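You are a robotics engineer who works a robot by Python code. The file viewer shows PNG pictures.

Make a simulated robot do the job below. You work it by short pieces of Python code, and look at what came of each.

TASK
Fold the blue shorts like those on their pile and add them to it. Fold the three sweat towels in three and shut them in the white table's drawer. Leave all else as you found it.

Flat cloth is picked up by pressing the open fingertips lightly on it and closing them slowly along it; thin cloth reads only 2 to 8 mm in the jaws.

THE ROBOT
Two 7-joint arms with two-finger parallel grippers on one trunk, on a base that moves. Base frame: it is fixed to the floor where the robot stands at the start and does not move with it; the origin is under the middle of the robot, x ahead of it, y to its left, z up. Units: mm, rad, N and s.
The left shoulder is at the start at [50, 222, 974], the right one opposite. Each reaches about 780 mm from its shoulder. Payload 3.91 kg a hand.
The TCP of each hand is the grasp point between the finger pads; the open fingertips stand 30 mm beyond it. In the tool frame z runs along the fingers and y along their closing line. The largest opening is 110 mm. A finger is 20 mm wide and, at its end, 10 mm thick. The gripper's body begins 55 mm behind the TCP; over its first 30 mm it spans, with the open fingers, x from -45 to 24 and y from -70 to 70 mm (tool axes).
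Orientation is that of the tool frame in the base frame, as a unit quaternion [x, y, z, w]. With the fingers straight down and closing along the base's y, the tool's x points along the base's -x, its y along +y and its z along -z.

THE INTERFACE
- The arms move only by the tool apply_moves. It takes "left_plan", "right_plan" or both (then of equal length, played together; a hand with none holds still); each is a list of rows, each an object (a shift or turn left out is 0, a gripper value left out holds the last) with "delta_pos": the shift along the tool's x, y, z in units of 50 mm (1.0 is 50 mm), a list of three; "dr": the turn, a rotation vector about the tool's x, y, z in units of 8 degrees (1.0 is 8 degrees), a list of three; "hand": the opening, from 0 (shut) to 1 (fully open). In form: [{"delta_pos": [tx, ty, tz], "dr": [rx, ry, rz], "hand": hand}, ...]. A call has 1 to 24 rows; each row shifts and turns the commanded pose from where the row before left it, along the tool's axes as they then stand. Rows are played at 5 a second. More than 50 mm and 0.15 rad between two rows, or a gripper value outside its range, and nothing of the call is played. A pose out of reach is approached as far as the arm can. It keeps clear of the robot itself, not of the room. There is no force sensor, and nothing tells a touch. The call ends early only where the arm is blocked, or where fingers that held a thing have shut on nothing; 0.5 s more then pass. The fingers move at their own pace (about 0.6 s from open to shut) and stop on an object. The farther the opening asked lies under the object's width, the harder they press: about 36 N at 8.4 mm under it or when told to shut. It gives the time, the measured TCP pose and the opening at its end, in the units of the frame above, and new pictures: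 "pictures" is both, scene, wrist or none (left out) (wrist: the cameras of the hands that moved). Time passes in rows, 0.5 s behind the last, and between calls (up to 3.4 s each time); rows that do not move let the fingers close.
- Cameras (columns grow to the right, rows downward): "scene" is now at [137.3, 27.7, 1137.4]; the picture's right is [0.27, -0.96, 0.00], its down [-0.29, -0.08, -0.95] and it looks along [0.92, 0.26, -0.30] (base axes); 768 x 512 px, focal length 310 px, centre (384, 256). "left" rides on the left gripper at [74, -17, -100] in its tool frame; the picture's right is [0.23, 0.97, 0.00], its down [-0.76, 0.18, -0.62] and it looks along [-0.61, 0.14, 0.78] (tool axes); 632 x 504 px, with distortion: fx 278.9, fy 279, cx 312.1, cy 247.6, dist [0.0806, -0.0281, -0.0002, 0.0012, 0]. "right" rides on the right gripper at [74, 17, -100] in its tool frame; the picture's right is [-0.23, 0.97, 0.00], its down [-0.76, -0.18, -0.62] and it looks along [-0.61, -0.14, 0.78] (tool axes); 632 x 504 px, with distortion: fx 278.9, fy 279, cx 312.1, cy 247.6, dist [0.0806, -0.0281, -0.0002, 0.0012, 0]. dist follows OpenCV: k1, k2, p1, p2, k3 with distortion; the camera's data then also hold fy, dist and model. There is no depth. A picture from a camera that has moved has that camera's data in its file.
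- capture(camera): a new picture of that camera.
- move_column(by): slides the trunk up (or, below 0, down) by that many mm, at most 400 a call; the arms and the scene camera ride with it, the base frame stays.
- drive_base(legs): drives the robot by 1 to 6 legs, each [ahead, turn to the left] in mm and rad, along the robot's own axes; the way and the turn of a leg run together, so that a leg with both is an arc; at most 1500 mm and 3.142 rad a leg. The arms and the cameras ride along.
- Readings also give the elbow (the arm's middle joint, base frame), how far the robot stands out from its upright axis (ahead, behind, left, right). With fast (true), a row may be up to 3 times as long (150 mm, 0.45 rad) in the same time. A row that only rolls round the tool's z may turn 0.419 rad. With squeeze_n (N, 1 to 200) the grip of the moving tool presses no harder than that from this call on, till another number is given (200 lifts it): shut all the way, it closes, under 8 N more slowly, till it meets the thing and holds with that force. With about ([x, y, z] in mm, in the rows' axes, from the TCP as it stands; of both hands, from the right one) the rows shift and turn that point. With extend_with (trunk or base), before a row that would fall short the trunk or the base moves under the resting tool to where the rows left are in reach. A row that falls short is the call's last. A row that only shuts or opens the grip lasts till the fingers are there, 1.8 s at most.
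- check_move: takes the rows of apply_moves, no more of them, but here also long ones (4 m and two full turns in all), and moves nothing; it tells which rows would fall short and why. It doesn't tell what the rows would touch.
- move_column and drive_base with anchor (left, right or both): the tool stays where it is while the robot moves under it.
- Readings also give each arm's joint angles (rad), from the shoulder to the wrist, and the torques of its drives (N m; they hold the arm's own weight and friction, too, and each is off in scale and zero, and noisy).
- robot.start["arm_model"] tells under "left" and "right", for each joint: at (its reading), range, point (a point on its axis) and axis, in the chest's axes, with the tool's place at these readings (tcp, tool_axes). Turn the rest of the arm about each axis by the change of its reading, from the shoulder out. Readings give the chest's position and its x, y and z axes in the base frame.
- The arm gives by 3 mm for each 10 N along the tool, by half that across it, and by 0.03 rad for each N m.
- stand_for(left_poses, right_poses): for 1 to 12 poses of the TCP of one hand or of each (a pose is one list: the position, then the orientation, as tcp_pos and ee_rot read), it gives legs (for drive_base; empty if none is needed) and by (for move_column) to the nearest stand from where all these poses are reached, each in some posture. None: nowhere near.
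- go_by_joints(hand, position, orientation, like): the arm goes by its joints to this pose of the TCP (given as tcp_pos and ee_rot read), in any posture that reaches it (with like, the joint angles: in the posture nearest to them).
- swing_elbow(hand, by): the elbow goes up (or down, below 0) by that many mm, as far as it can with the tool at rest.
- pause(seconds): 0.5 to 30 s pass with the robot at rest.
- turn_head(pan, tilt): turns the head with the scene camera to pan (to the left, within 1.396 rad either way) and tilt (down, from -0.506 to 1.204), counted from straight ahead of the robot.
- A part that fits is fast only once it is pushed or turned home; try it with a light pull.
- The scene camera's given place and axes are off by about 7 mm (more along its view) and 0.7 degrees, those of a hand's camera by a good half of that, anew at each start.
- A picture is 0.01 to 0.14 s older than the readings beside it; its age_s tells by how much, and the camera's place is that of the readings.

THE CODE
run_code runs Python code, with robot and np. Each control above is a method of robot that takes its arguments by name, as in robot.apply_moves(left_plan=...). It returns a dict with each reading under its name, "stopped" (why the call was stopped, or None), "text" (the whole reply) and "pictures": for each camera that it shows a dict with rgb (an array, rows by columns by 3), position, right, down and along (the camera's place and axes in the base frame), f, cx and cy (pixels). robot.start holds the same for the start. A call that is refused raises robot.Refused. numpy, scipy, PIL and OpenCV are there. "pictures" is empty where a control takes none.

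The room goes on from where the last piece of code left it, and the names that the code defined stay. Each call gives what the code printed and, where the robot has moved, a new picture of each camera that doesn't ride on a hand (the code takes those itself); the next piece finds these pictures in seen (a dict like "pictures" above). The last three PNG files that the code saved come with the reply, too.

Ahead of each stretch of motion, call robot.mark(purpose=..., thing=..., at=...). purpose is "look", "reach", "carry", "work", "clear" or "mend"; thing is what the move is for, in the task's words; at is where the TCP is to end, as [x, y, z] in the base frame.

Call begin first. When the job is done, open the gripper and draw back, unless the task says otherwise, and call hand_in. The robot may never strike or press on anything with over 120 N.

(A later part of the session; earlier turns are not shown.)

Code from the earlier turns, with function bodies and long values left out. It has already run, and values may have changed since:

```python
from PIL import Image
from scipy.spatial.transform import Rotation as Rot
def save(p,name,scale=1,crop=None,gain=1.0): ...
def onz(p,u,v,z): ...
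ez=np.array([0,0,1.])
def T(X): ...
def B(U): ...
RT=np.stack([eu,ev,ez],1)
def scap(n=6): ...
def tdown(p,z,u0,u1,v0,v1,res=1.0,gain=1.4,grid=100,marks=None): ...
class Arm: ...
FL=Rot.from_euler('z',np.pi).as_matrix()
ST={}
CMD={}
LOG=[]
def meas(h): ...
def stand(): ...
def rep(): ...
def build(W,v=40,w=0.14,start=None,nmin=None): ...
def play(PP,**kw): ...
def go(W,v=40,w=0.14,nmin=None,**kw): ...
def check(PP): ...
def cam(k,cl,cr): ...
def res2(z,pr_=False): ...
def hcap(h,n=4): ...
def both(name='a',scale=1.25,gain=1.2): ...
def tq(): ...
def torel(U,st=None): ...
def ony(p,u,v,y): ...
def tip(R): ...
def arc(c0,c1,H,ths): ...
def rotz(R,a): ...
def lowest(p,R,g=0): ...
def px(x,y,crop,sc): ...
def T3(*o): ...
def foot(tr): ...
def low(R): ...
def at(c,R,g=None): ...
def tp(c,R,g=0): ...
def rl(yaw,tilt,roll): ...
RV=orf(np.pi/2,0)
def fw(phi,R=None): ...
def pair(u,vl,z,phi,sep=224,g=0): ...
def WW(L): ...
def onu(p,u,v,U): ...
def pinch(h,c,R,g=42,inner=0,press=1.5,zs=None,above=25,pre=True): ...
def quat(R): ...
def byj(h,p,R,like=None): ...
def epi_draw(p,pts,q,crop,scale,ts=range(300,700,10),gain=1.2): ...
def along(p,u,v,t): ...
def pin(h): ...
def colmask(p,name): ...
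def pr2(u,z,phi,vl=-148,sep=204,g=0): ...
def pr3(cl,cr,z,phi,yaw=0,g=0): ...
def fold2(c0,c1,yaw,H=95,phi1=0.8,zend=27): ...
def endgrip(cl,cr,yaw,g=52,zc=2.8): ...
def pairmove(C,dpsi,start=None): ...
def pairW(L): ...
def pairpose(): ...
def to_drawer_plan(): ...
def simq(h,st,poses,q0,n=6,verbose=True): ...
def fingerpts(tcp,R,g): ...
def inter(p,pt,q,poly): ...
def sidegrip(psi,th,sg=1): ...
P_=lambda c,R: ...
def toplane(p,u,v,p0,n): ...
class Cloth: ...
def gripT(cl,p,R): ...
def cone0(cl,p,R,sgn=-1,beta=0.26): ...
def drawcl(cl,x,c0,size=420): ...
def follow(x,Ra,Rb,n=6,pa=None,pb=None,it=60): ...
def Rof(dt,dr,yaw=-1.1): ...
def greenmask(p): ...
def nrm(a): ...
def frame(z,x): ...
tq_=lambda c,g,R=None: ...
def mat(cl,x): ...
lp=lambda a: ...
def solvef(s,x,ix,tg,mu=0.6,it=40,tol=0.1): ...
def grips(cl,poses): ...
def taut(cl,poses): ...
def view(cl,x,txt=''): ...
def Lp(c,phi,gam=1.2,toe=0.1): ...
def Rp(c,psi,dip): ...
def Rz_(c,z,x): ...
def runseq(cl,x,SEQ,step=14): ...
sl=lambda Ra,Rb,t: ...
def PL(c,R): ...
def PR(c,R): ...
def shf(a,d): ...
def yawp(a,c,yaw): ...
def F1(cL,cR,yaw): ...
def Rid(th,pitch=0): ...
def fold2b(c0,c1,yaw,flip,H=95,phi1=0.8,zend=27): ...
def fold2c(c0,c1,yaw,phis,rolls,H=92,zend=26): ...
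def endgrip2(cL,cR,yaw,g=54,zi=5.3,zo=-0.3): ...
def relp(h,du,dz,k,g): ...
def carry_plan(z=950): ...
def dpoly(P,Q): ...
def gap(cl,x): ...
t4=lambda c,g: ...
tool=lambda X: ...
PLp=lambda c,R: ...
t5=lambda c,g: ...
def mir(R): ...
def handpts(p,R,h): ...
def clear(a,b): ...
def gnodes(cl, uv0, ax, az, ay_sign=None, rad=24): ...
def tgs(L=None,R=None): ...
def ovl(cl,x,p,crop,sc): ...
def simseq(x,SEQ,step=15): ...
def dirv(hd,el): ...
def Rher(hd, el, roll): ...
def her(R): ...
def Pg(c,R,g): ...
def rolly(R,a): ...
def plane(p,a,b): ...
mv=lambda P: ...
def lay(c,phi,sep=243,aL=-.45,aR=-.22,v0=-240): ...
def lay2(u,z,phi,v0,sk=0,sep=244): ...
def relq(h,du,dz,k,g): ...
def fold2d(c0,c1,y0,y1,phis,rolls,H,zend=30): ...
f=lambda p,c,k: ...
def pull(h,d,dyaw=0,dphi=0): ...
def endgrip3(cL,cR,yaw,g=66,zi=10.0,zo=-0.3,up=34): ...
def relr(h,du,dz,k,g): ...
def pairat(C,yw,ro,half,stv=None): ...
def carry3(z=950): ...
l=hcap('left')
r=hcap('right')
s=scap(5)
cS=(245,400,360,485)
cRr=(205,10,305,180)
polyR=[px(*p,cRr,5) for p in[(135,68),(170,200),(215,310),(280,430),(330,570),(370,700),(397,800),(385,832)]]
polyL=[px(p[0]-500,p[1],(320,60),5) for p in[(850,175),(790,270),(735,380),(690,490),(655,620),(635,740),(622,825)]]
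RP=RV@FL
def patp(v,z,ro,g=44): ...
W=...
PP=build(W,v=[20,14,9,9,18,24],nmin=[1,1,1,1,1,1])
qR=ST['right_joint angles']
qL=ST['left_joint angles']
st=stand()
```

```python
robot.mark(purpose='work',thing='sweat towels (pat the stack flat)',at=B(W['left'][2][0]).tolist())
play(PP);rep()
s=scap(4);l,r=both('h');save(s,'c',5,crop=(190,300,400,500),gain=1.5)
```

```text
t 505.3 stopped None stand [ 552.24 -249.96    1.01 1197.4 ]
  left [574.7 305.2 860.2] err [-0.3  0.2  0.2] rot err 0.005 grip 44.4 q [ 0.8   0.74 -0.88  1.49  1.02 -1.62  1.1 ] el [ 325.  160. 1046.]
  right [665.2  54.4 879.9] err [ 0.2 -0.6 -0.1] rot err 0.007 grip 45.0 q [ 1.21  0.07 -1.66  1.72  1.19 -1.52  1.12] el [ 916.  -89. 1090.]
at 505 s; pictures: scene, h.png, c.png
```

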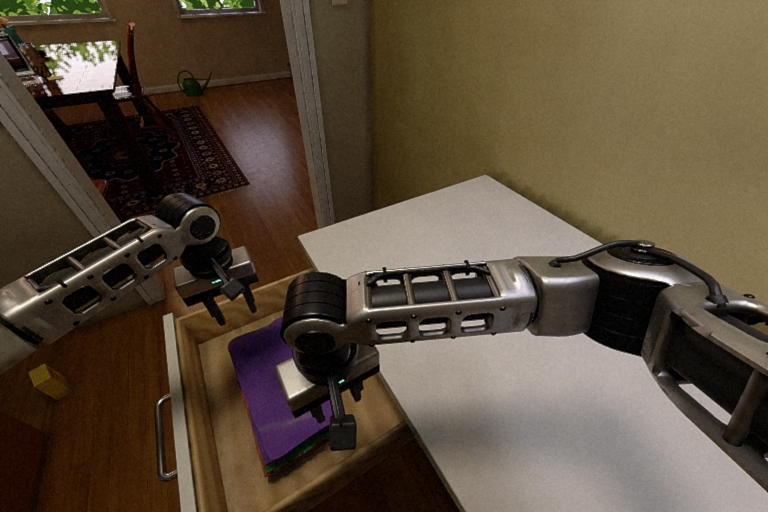

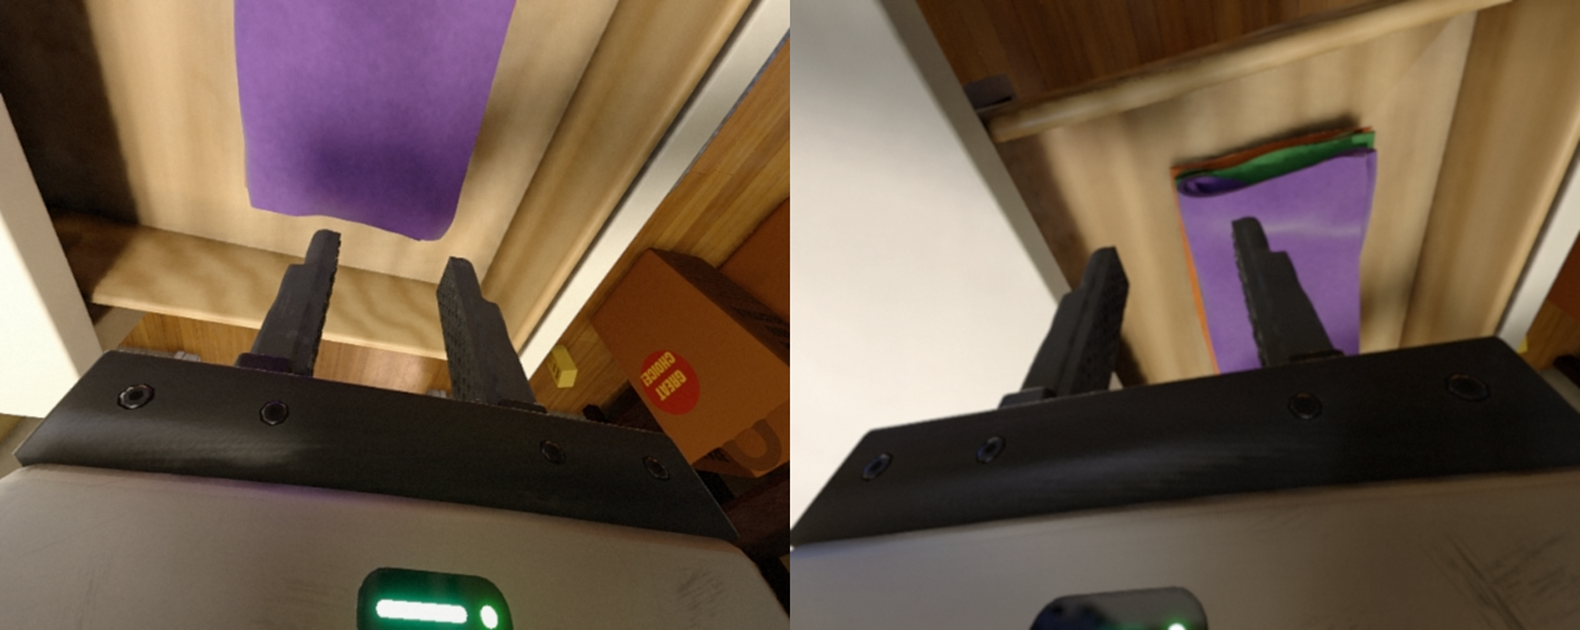

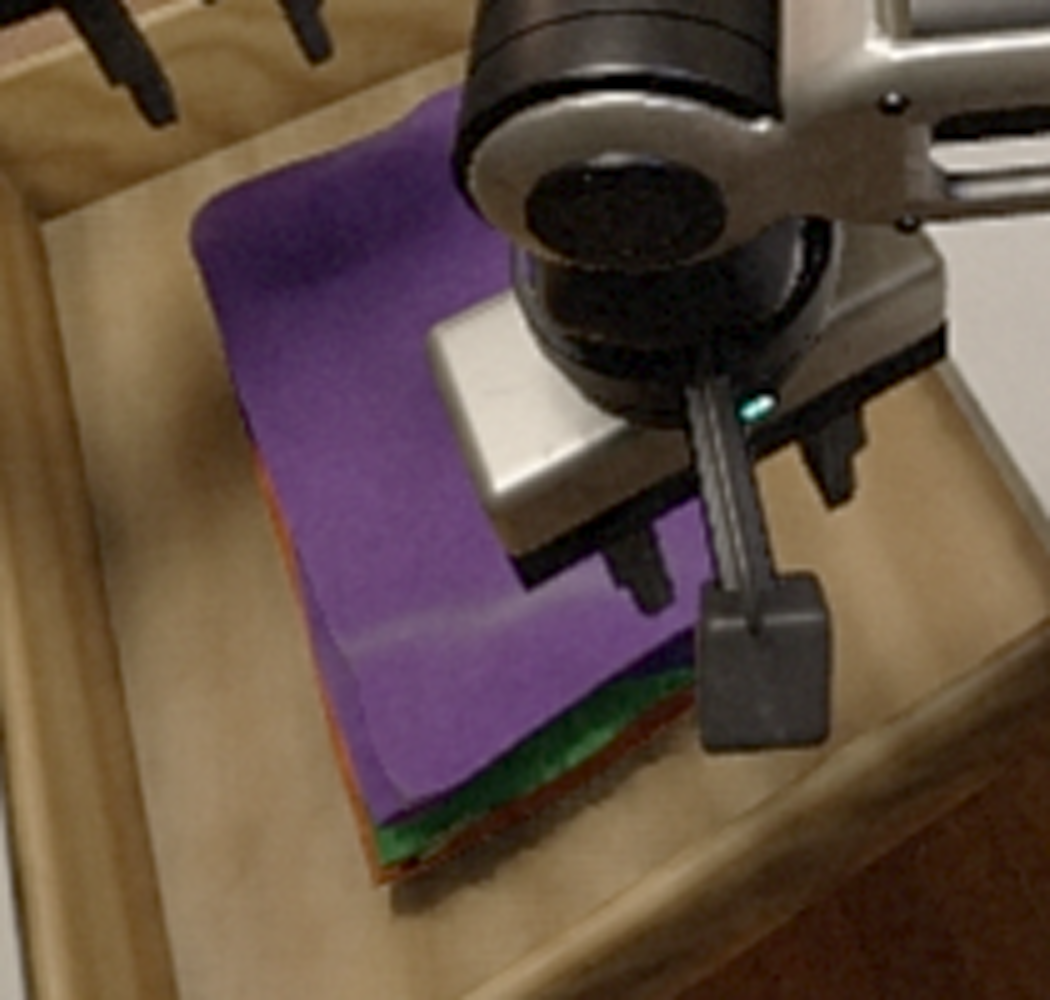

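```python
for p in[(158.5,410),(160,440),(162,470)]: print(T(onz(s,*p,716)).round(1))
Image.fromarray(tdown(s,716,340,520,100,330,0.3,1.5,20)).save('t.png')
qR=ST['right_joint angles'];qL=ST['left_joint angles'];st=stand()
def hb(u,phi,back=0,g=20,dy=0):
    R=fw(phi,RP);y=np.array([np.cos(phi),0,np.sin(phi)])
    return (np.array([u,212,716.])-(15+back)*R[:,2]+dy*y,R,g)
AP=[(np.array([450,250,850.]),fw(.2,RP),40),hb(391,.3,75,38),hb(391,.3,0,38)]
PU=[hb(400,.3,0,18,3.5),hb(560,.55,0,18,3.5),hb(690,.75,0,18,3.5),hb(725,.75,0,18,3.5)]
simq('left',st,[p[:2] for p in AP+PU],qL)
RR=(np.array([830,-120,960.]),Rot.from_euler('z',-.3).as_matrix()@RP,60)
simq('right',st,[RR[:2]],qR)
check(build({'left':AP+PU,'right':[RR]*7},v=30))
P=handpts(*PU[-1][:2],'left');print('at shut: hand max u',P[:,0].max().round(),'for z>765:',P[P[:,2]>765,0].max().round())
```

```text
[393.3 263.3 716. ]
[392.7 207.1 716. ]
[392.8 157.1 716. ]
  left [450. 250. 850.] q [ 0.33  1.28 -0.69  1.89  1.29 -1.16  1.04] err 0.000 el [ 96. 504. -88.] wd 376
  left [364. 212. 802.] q [-0.    1.57 -0.79  1.88  1.57 -0.59  0.75] err 0.000 el [ 64. 520. -14.] wd 379
  left [387. 212. 730.] q [ 0.03  1.29 -0.81  1.69  1.38 -0.65  0.77] err 0.001 el [ 67. 504. -96.] wd 420
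  left [399. 212. 731.] q [ 0.06  1.27 -0.81  1.7   1.33 -0.68  0.82] err 0.000 el [  70.  502. -102.] wd 417
  left [555. 212. 731.] q [ 0.23  0.92 -0.81  1.62  1.22 -0.72  0.88] err 0.000 el [ 107.  450. -184.] wd 434
  left [682. 212. 729.] q [ 0.37  0.6  -0.84  1.39  1.22 -0.65  0.81] err 0.000 el [ 154.  378. -232.] wd 475
  left [717. 212. 729.] q [ 0.43  0.51 -0.86  1.32  1.16 -0.66  0.84] err 0.000 el [ 173.  354. -238.] wd 488
  right [ 830. -120.  960.] q [ 1.3   0.93 -1.52  2.46  1.36 -1.6   1.26] err 0.035 el [ 237. -449.  -50.] wd 233
26 rows: every row is in reach
at shut: hand max u 738.0 for z>765: 731.0
at 505 s; pictures: scene, t.png
```

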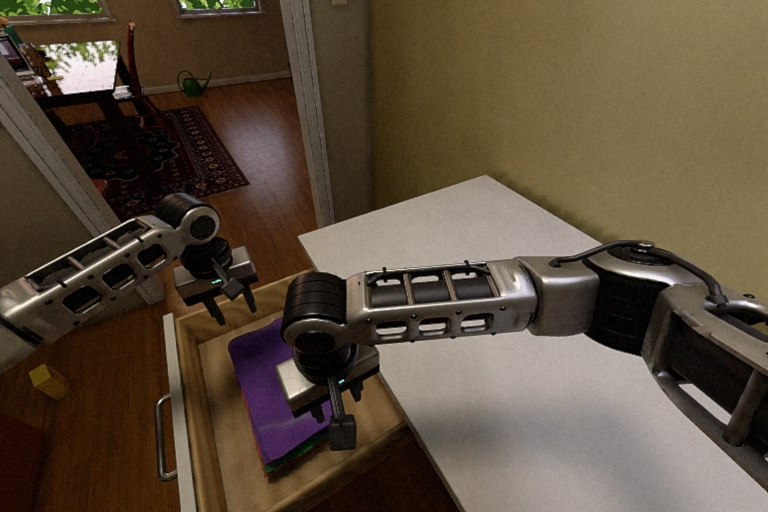

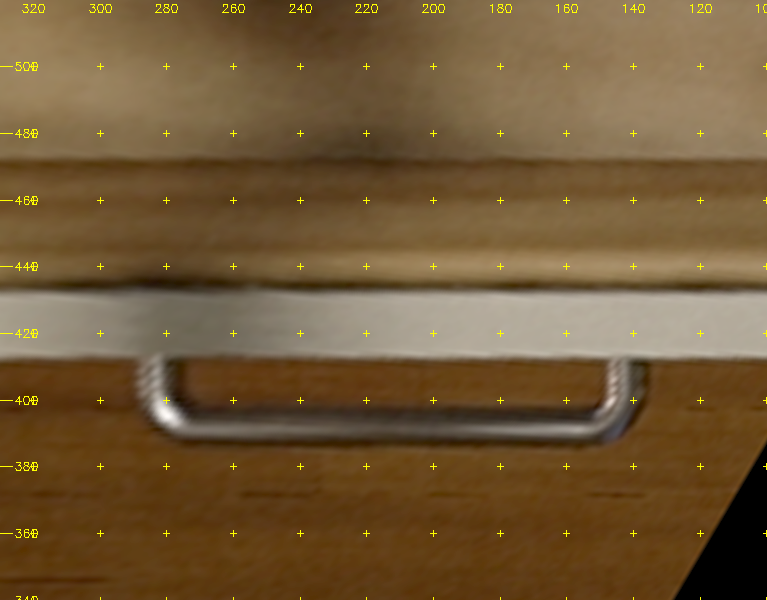

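```python
AP=[(np.array([455,250,848.]),fw(.18,RP),38),hb(392.5,.3,72,34),hb(392.5,.3,0,34)]
RR=(np.array([850,-20,965.]),RP,60)
pR=CMD['right'][0]
W={'left':AP,'right':[(pR+(RR[0]-pR)*.6+[0,0,10],RP,55),(pR+(RR[0]-pR)*.95,RP,60),RR]}
PP=build(W,v=[28,24,15])
if 'every row' in check(PP)['text']:
    robot.mark(purpose='reach',thing="white table's drawer (handle)",at=B(AP[-1][0]).tolist())
    play(PP);rep()
    s=scap(3);l=hcap('left');save(l,'l',1.6,gain=1.3);save(s,'c',4,crop=(120,280,400,510),gain=1.5)
```

```text
15 rows: every row is in reach
t 508.7 stopped None stand [ 552.24 -249.96    1.01 1197.9 ]
  left [388.4 212.1 730.2] err [ 0.3  0.1 -0.1] rot err 0.004 grip 35.4 q [ 0.04  1.29 -0.82  1.69  1.37 -0.65  0.78] el [ 163.   77. 1102.]
  right [849.8 -19.7 965. ] err [-0.2  0.3  0. ] rot err 0.006 grip 58.8 q [ 1.36  0.74 -1.49  2.13  1.4  -1.59  0.82] el [1048. -231. 1151.]
at 509 s; pictures: scene, l.png, c.png
```

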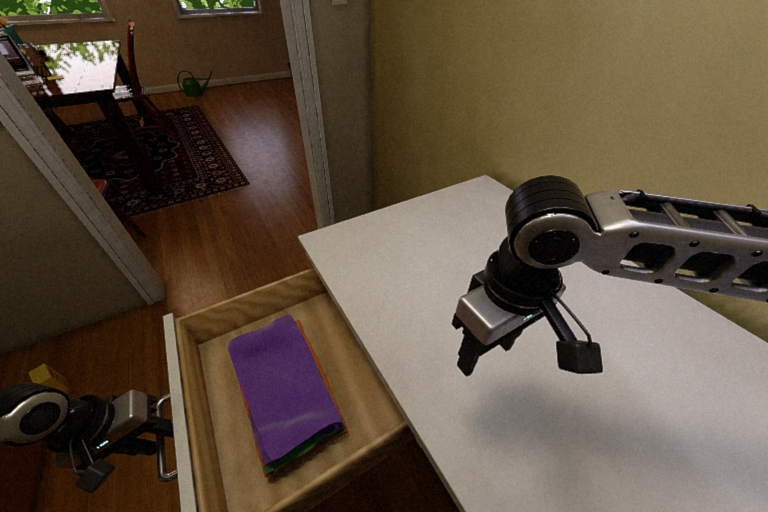

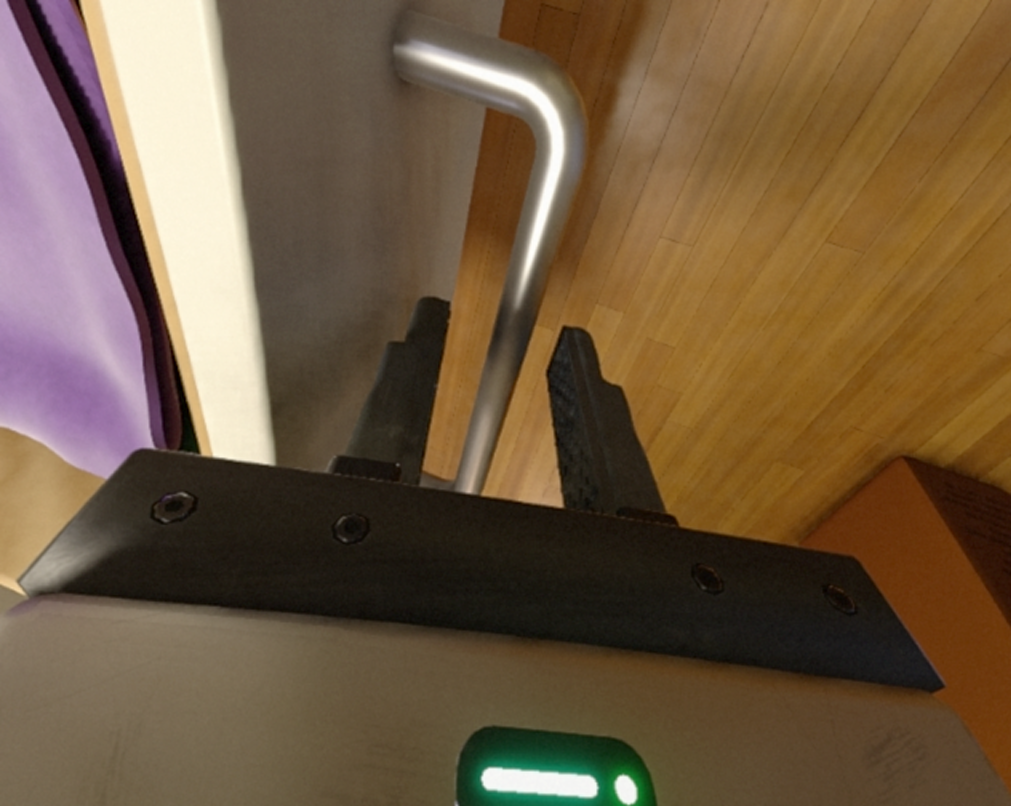

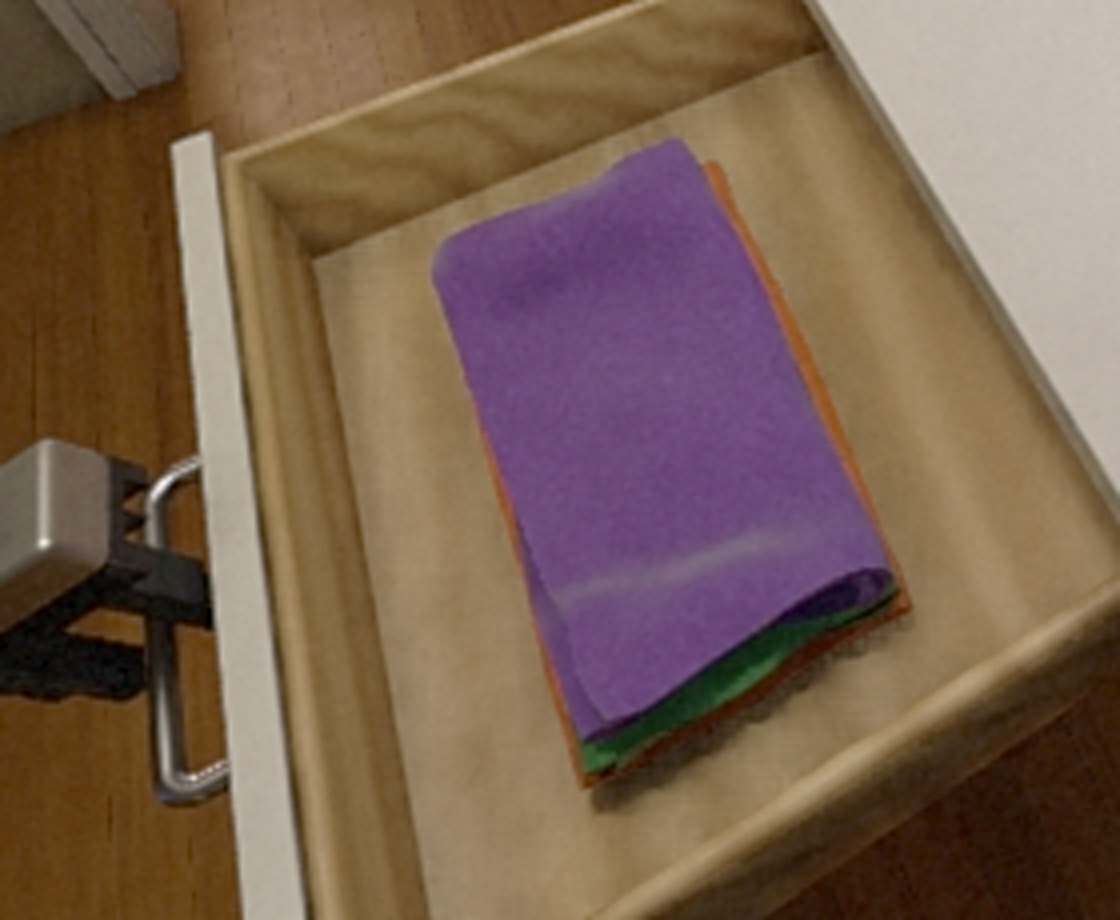

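```python
PU=[hb(402,.31,0,18,3.5),hb(560,.55,0,18,3.5),hb(695,.75,0,18,3.5),hb(724,.75,0,18,3.5)]
PP=build({'left':PU},v=[6,20,20,7],nmin=[3,1,1,1])
if 'every row' in check(PP)['text']:
    robot.mark(purpose='work',thing="white table's drawer (shut it)",at=B(PU[-1][0]).tolist())
    play(PP);rep()
    s=scap(3);l=hcap('left');save(l,'l',1.6,gain=1.3);save(s,'c',4,crop=(200,220,480,480),gain=1.5)
```

```text
22 rows: every row is in reach
t 513.4 stopped None stand [ 552.24 -249.96    1.01 1197.1 ]
  left [706.3 212.5 723.7] err [-10.    0.5  -5.7] rot err 0.021 grip 20.4 q [ 0.42  0.53 -0.88  1.33  1.17 -0.66  0.85] el [339.  87. 961.]
  right [848.9 -19.6 965.1] err [-1.1  0.4  0.1] rot err 0.004 grip 58.8 q [ 1.36  0.74 -1.49  2.14  1.41 -1.59  0.82] el [1048. -231. 1150.]
at 513 s; pictures: scene, l.png, c.png
```

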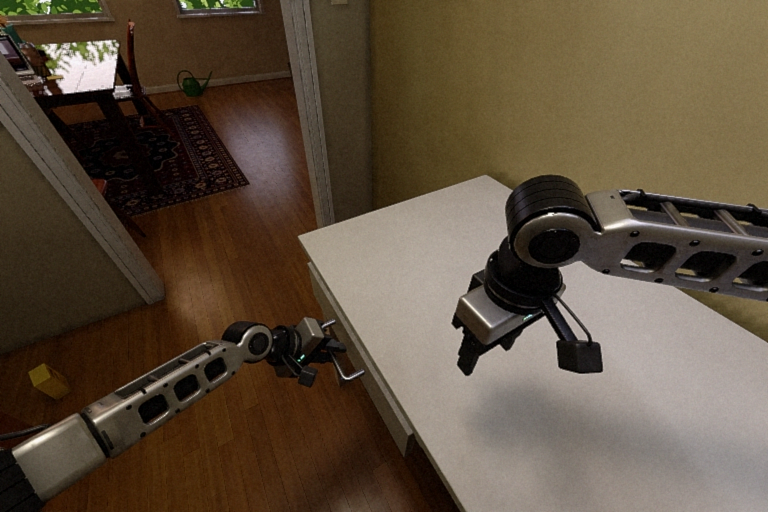

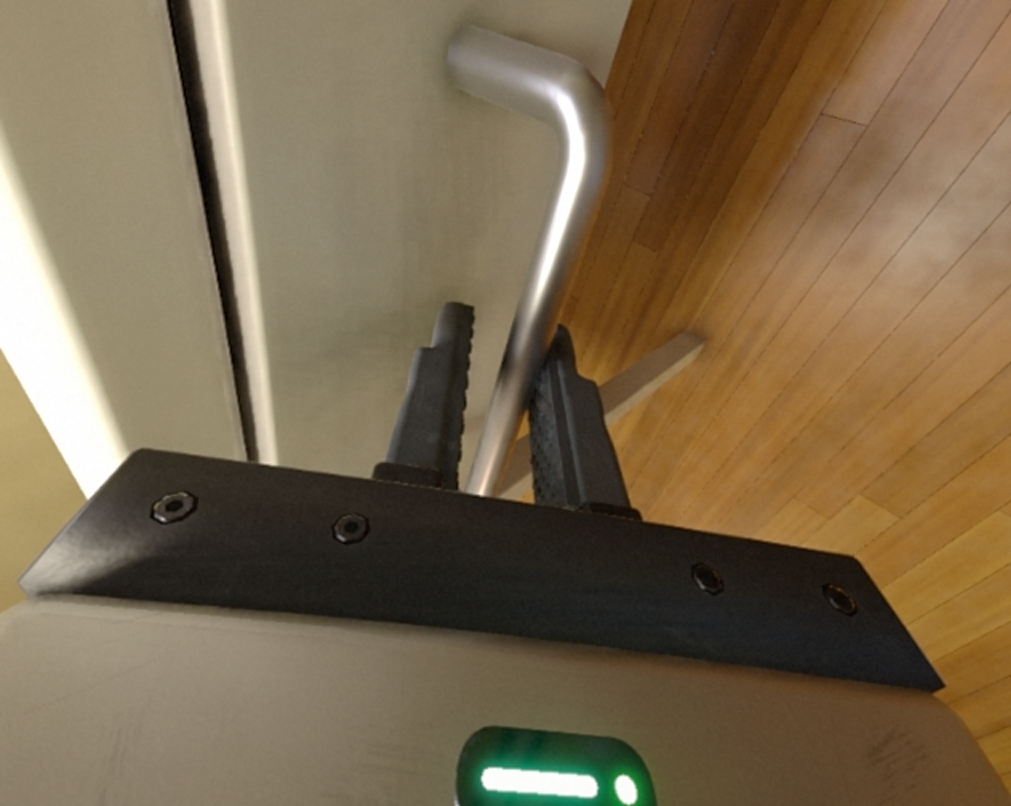

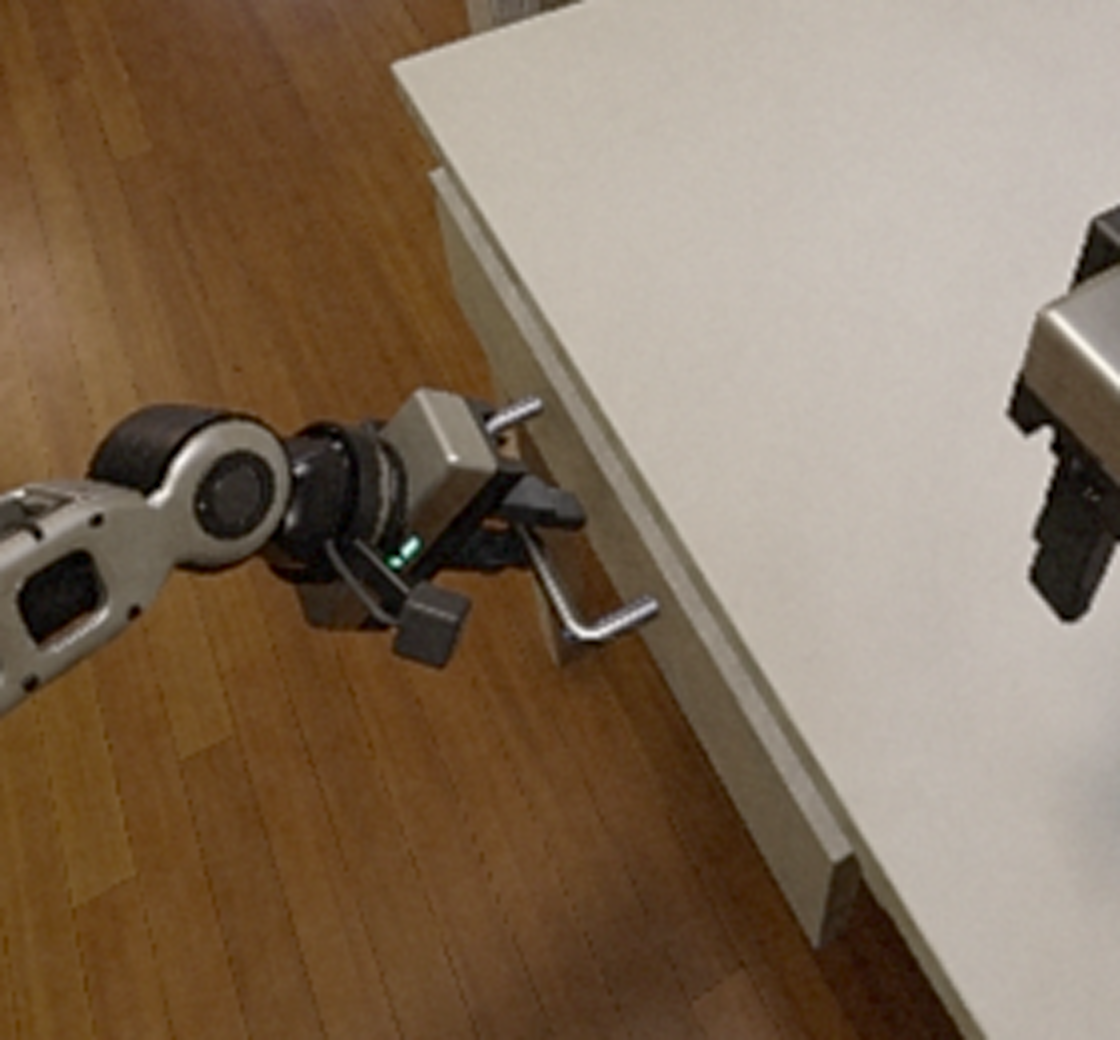

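```python
import ast
def parse(t):
    d={}
    for ln in t.split('\n'):
        if ': ' in ln:
            k,v=ln.split(': ',1)
            try: d[k]=ast.literal_eval(v)
            except Exception: pass
    return d
D=[parse(t) for t in LOG];D=[d for d in D if 'left_joint torques' in d]
am=robot.start['arm_model']['left'];at0=np.array(am['at']);P0=np.array(am['point']);A0=np.array(am['axis'])
def chain(q):
    R=np.eye(3);t=np.zeros(3);Ps=[];As=[];Rs=[]
    for i in range(7):
        p=R@P0[i]+t;a=R@A0[i];Ri=Rot.from_rotvec(a*(q[i]-at0[i])).as_matrix();R=Ri@R;t=Ri@(t-p)+p;Ps.append(p);As.append(a);Rs.append(R.copy())
    return np.array(Ps),np.array(As),Rs,R@np.array(am['tcp'])+t
def basis(q,i):
    Ps,As,Rs,x=chain(q);w=np.cross(ez,As[i])
    return np.r_[1,np.concatenate([w@Rs[k] for k in range(i,7)])]
Q=np.array([d['left_joint angles'] for d in D]);TQ=np.array([d['left_joint torques'] for d in D]);tt=np.array([d['t'] for d in D])
RES=np.zeros_like(TQ)
for i in range(7):
    X_=np.array([basis(q,i) for q in Q]);w=np.ones(len(Q));w[-1]=0
    for it in range(5):
        c=np.linalg.solve(X_.T@(X_*w[:,None])+0.02*np.eye(X_.shape[1]),X_.T@(w*TQ[:,i]));e=TQ[:,i]-X_@c;w=1/(1+(e/0.8)**2);w[-1]=0
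    RES[:,i]=e
print('rms',np.median(np.abs(RES),0))
for k,d in enumerate(D):
    Ps,As,Rs,x=chain(Q[k]);J=np.cross(As,(x-Ps)/1000);F=np.linalg.lstsq(J,RES[k],rcond=None)[0]
    F=RT.T@np.array(d['chest axes']).T@F;U=T(d['left_tcp_pos'])
    if U[2]<760 and abs(U[1]-212)<20: print(d['t'],U.round(1),'F',F.round(0),RES[k].round(1))
```

```text
rms [0.33 0.41 0.16 0.17 0.07 0.07 0.04]
135.1 [715.3 212.7 727.7] F [-1. -2.  2.] [-0.2 -0.6  0.2  1.1  0.1 -0.  -0.1]
139.5 [450.1 212.7 728.1] F [-12.  -5.   9.] [-0.4  2.2 -2.2 -0.7 -0.3 -0.8 -0.2]
140.1 [440.2 212.7 728.1] F [-10.  -5.   9.] [-0.4  1.8 -2.1 -0.5 -0.3 -0.9 -0. ]
141.1 [410.9 212.7 728.3] F [-5.  0. -2.] [-0.8 -0.9 -0.7 -2.3 -0.6 -0.9 -0.3]
142.1 [381.1 212.7 728.3] F [-8. -0. -0.] [-1.7 -0.3  0.4 -2.9 -1.  -0.7 -0.2]
508.7 [388.4 212.1 730.2] F [1. 1. 1.] [ 1.6 -0.   0.4  0.3  0.   0.   0. ]
513.4 [706.3 212.5 723.7] F [27.  5. -3.] [  7.7 -11.    2.3   4.8   0.8   2.4  -0.1]
at 513 s; pictures: none, as the robot has not moved
```

```python
s=scap(4);l=hcap('left')
Image.fromarray(np.hstack([tdown(s,716,660,820,100,330,0.3,1.5,20),tdown(s,770,660,820,-60,170,0.3,1.5,20)])).save('t.png')
Image.fromarray(tdown(l,716,660,820,120,280,0.2,1.2,20)).save('u.png')
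save(s,'c',9,crop=(360,380,470,500),gain=2.2)
print([ (d['t'],d.get('stopped')) for d in D if 134<d['t']<145])
```

```text
[(135.1, None), (139.5, None), (140.1, None), (141.1, None), (142.1, None), (144.2, None)]
at 513 s; pictures: t.png, u.png, c.png
```

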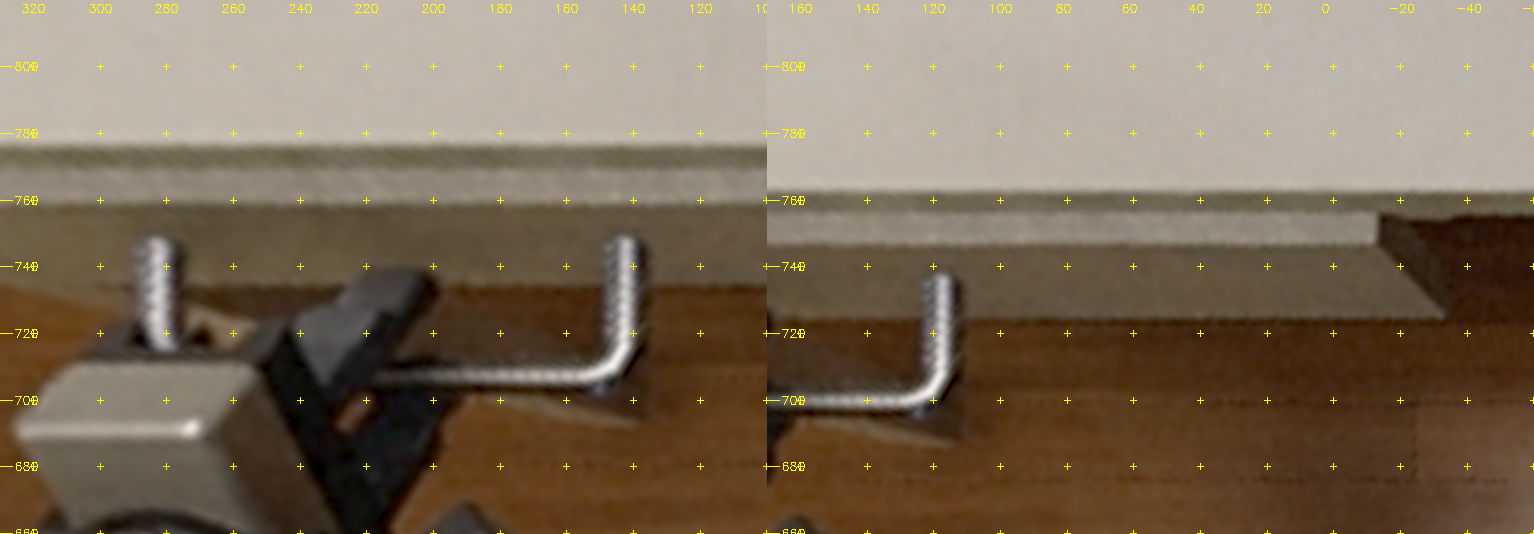

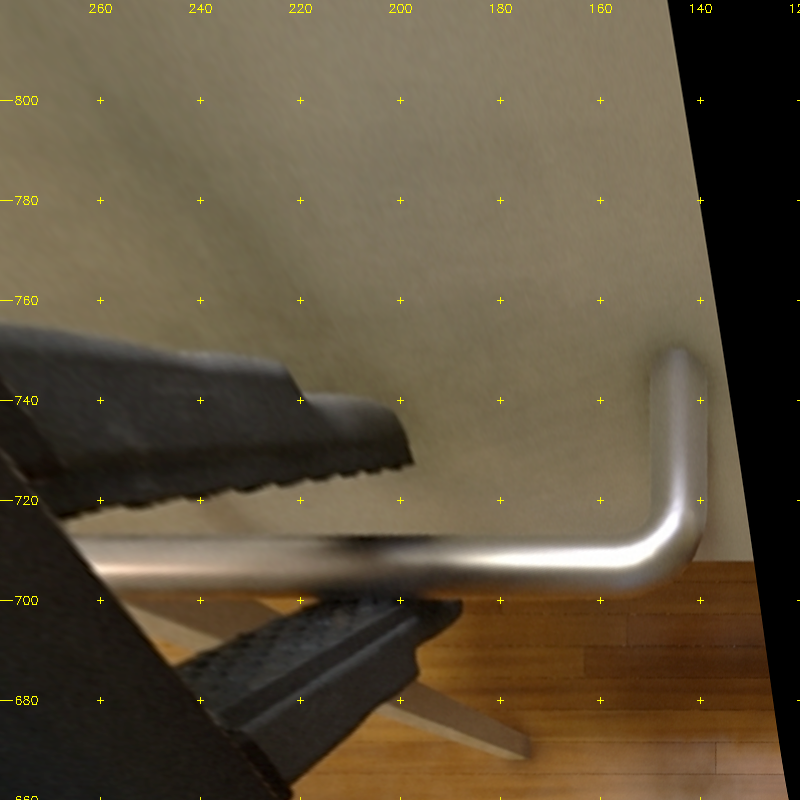

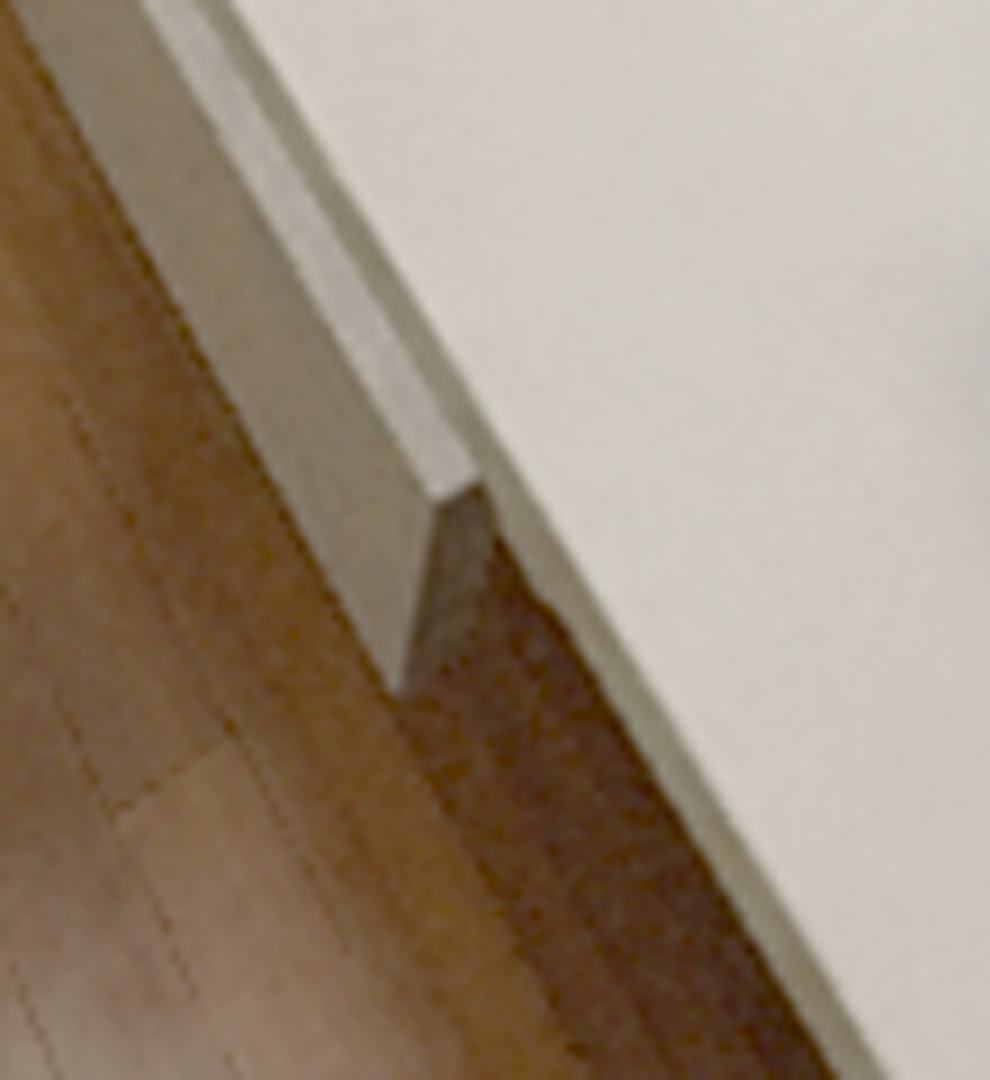

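```python
COEF=[]
for i in range(7):
    X_=np.array([basis(q,i) for q in Q]);w=1/(1+(RES[:,i]/0.8)**2);w[-1]=0
    COEF.append(np.linalg.solve(X_.T@(X_*w[:,None])+0.02*np.eye(X_.shape[1]),X_.T@(w*TQ[:,i])))
def force():
    q=np.array(ST['left_joint angles']);e=np.array(ST['left_joint torques'])-[basis(q,i)@COEF[i] for i in range(7)]
    Ps,As,Rs,x=chain(q);F=np.linalg.lstsq(np.cross(As,(x-Ps)/1000),e,rcond=None)[0];return (RT.T@np.array(ST['chest axes']).T@F).round()
def baru():
    p,R=meas('left');y=R[:,1]*np.sign(R[0,1]);c=p-y*(ST['left_grip_width']/2-5.5);return round(c[0]+(c[2]-716)*y[2]/y[0],1)
print(force(),baru())
go({'left':[hb(733,.75,0,18,3.5)]},v=3);rep();print(force(),baru())
l=hcap('left');save(l,'l',1.6,gain=1.3)
```

```text
[27.  5. -3.] 706.9
t 514.3 stopped None stand [ 552.24 -249.96    1.01 1197.1 ]
  left [715.3 212.6 723.6] err [-10.1   0.6  -5.8] rot err 0.021 grip 20.4 q [ 0.44  0.51 -0.88  1.31  1.16 -0.67  0.86] el [347.  87. 960.]
  right [849.  -19.6 965. ] err [-1.   0.4  0. ] rot err 0.004 grip 58.8 q [ 1.36  0.74 -1.49  2.14  1.41 -1.59  0.82] el [1048. -231. 1150.]
[27.  5. -4.] 715.8
at 514 s; pictures: scene, l.png
```

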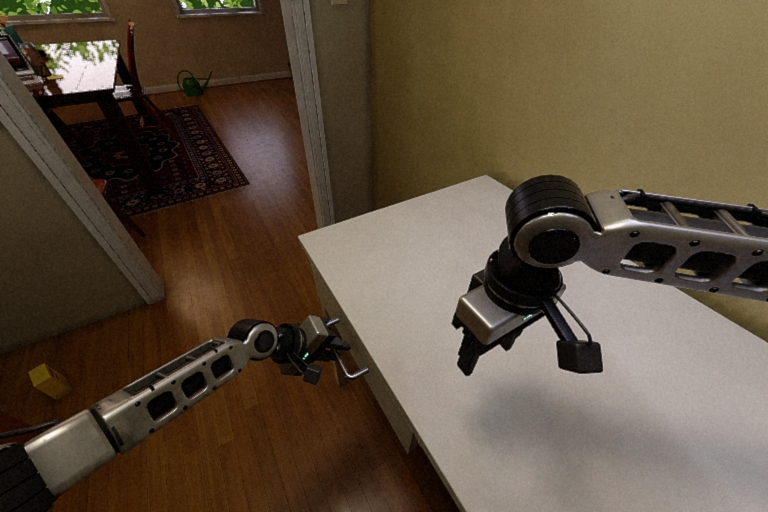

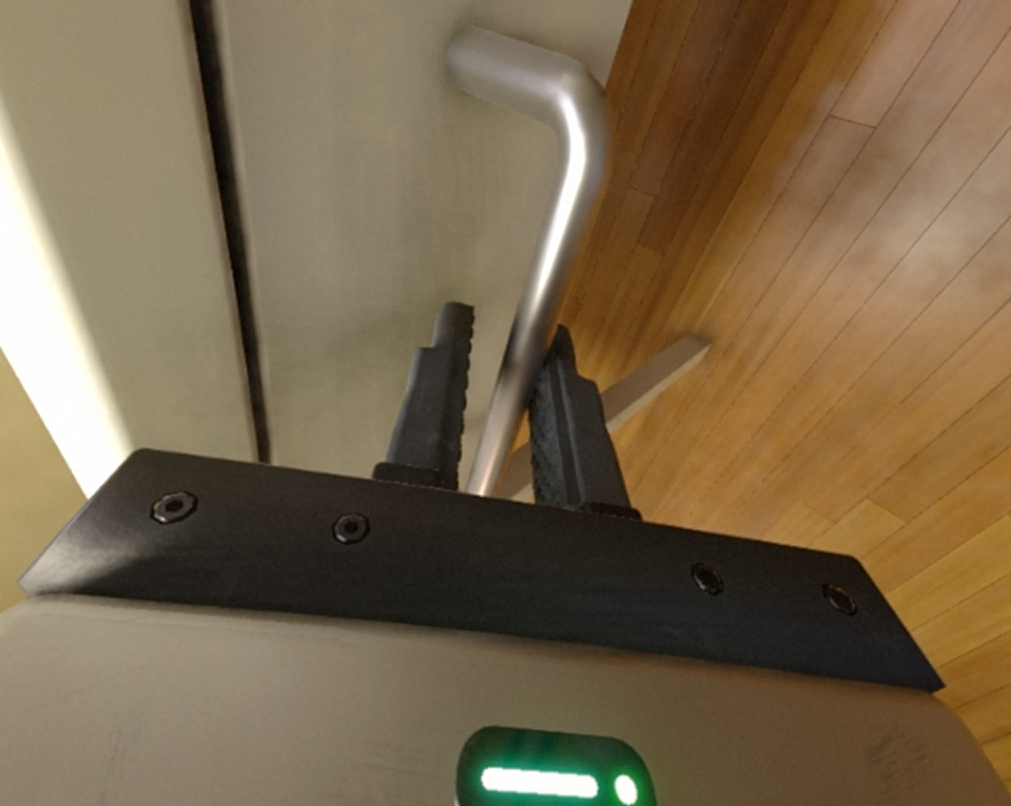

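```python
go({'left':[hb(746.5,.75,0,18,3.5)]},v=3.5);rep();print(force(),baru())
s=scap(3);l=hcap('left');save(l,'l',1.6,gain=1.3)
Image.fromarray(tdown(s,716,660,820,100,330,0.3,1.5,20)).save('t.png')
```

```text
!! t: 515.4
left_tcp_pos: [744.1, 133.4, 722.5]
left_ee_rot: [-0.627, 0.694, -0.265, 0.234]
left_grip_width: 21.0
left_joint angles: [0.456, 0.475, -0.888, 1.274, 1.138, -0.674, 0.873]
left_joint torques: [19.21, -14.24, 6.61, 9.95, 1.12, 3.79, -0.19]
left_elbow: [365.0, 49.0, 959.0]
right_tcp_pos: [841.6, -110.7, 965.1]
right_ee_rot: [-0.668, 0.744, 0.002, 0.001]
right_grip_width: 58.8
right_joint angles: [1.361, 0.744, -1.494, 2.136, 1.405, -1.592, 0.82]
right_joint torques: [11.13, 2.05, 5.24, 0.12, -0.13, 0.0, 0.01]
right_elbow: [1016.9, -342.0, 1150.0]
left joints allow a turn about the tool's z of: [4.014, -2.618]
trunk travel left (down, up): [-440.0, 43.0]
robot x, y, heading: [522.0, -308.0, 0.901]
stands out: [510.0, 290.0, 420.0, 470.0]
chest position: [522.4, -306.3, 1197.1]
chest axes: [[0.62, 0.7846, 0.0003], [-0.7846, 0.62, -0.0011], [-0.0011, 0.0005, 1.0]]
head pan, tilt: [0.021, 0.75]
t 515.4 stopped None stand [ 552.14 -249.98    1.01 1197.1 ]
  left [725.4 212.8 722.5] err [-13.4   0.8  -6.9] rot err 0.029 grip 21.0 q [ 0.46  0.47 -0.89  1.27  1.14 -0.67  0.87] el [358.  88. 959.]
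  right [848.6 -19.4 965.1] err [-1.4  0.6  0.1] rot err 0.004 grip 58.8 q [ 1.36  0.74 -1.49  2.14  1.41 -1.59  0.82] el [1048. -230. 1150.]
[39.  8. -7.] 724.5
at 515 s; pictures: scene, l.png, t.png
```

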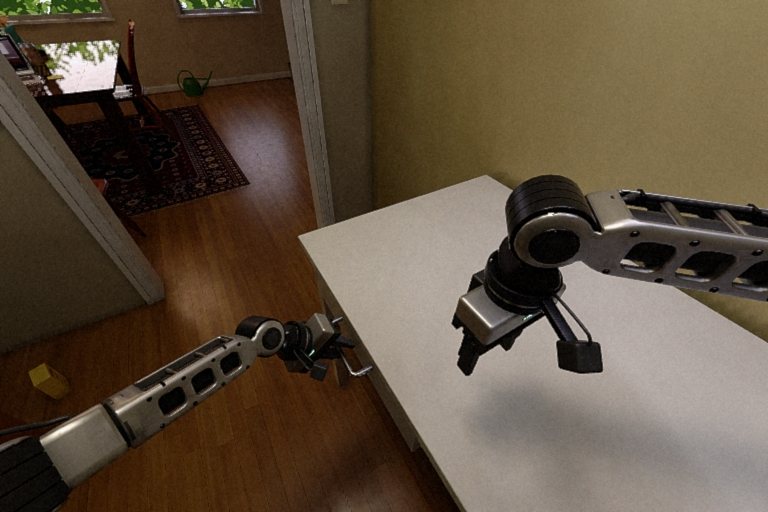

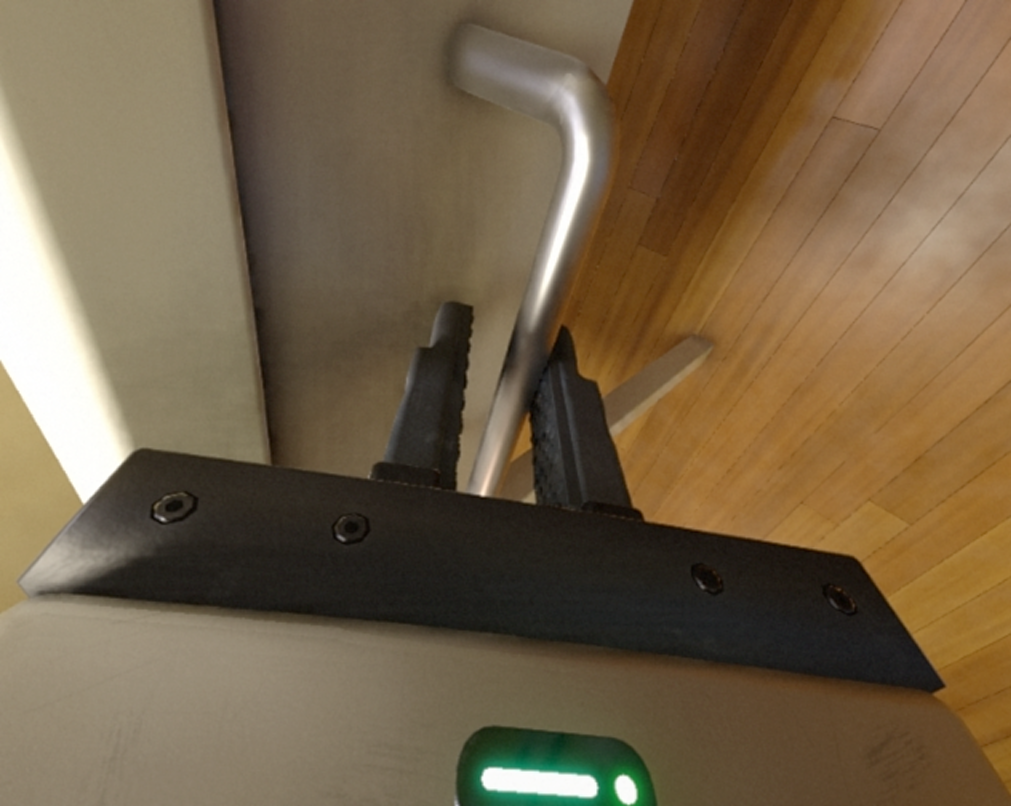

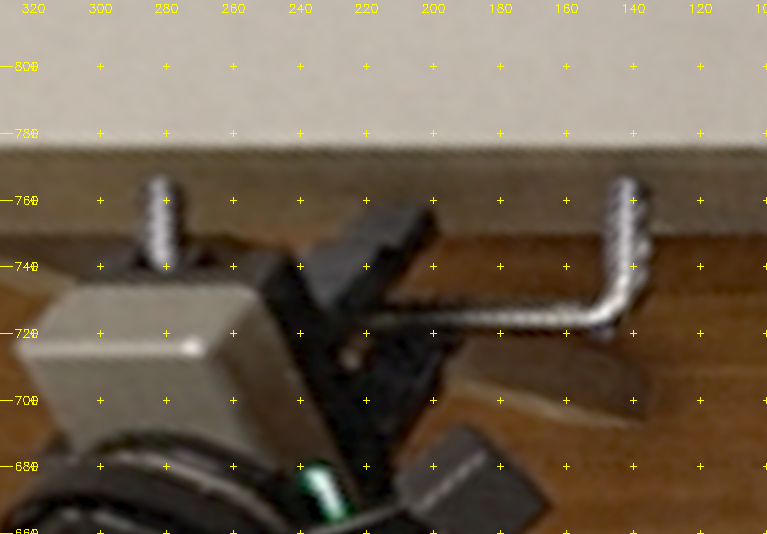

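```python
pR,RRr,_=CMD['right']
W={'left':[hb(725,.75,2,28,1),hb(725,.75,55,34,0),(np.array([570,185,865.]),fw(.55,RP),110)],
   'right':[(pR,RRr,62),(pR,RRr,75),(pR,RRr,110)]}
PP=build(W,v=[7,14,24],nmin=[3,1,1])
if 'every row' in check(PP)['text']:
    robot.mark(purpose='clear',thing="white table's drawer",at=B(W['left'][-1][0]).tolist())
    play(PP);rep()
    s=scap(3);l,r=both('h')
    Image.fromarray(np.hstack([tdown(p,716,660,820,100,330,0.3,1.5,20) for p in(s,l)])).save('t.png')
```

```text
14 rows: every row is in reach
t 518.9 stopped None stand [ 552.34 -249.95    1.01 1197.9 ]
  left [569.3 184.7 865.4] err [-0.7 -0.3  0.4] rot err 0.001 grip 109.8 q [ 0.3   1.13 -0.73  2.08  1.17 -0.93  1.26] el [ 198.   99. 1071.]
  right [849.7 -19.4 964.2] err [-0.3  0.6 -0.8] rot err 0.004 grip 110.1 q [ 1.36  0.74 -1.5   2.13  1.4  -1.59  0.82] el [1048. -231. 1150.]
at 519 s; pictures: scene, h.png, t.png
```

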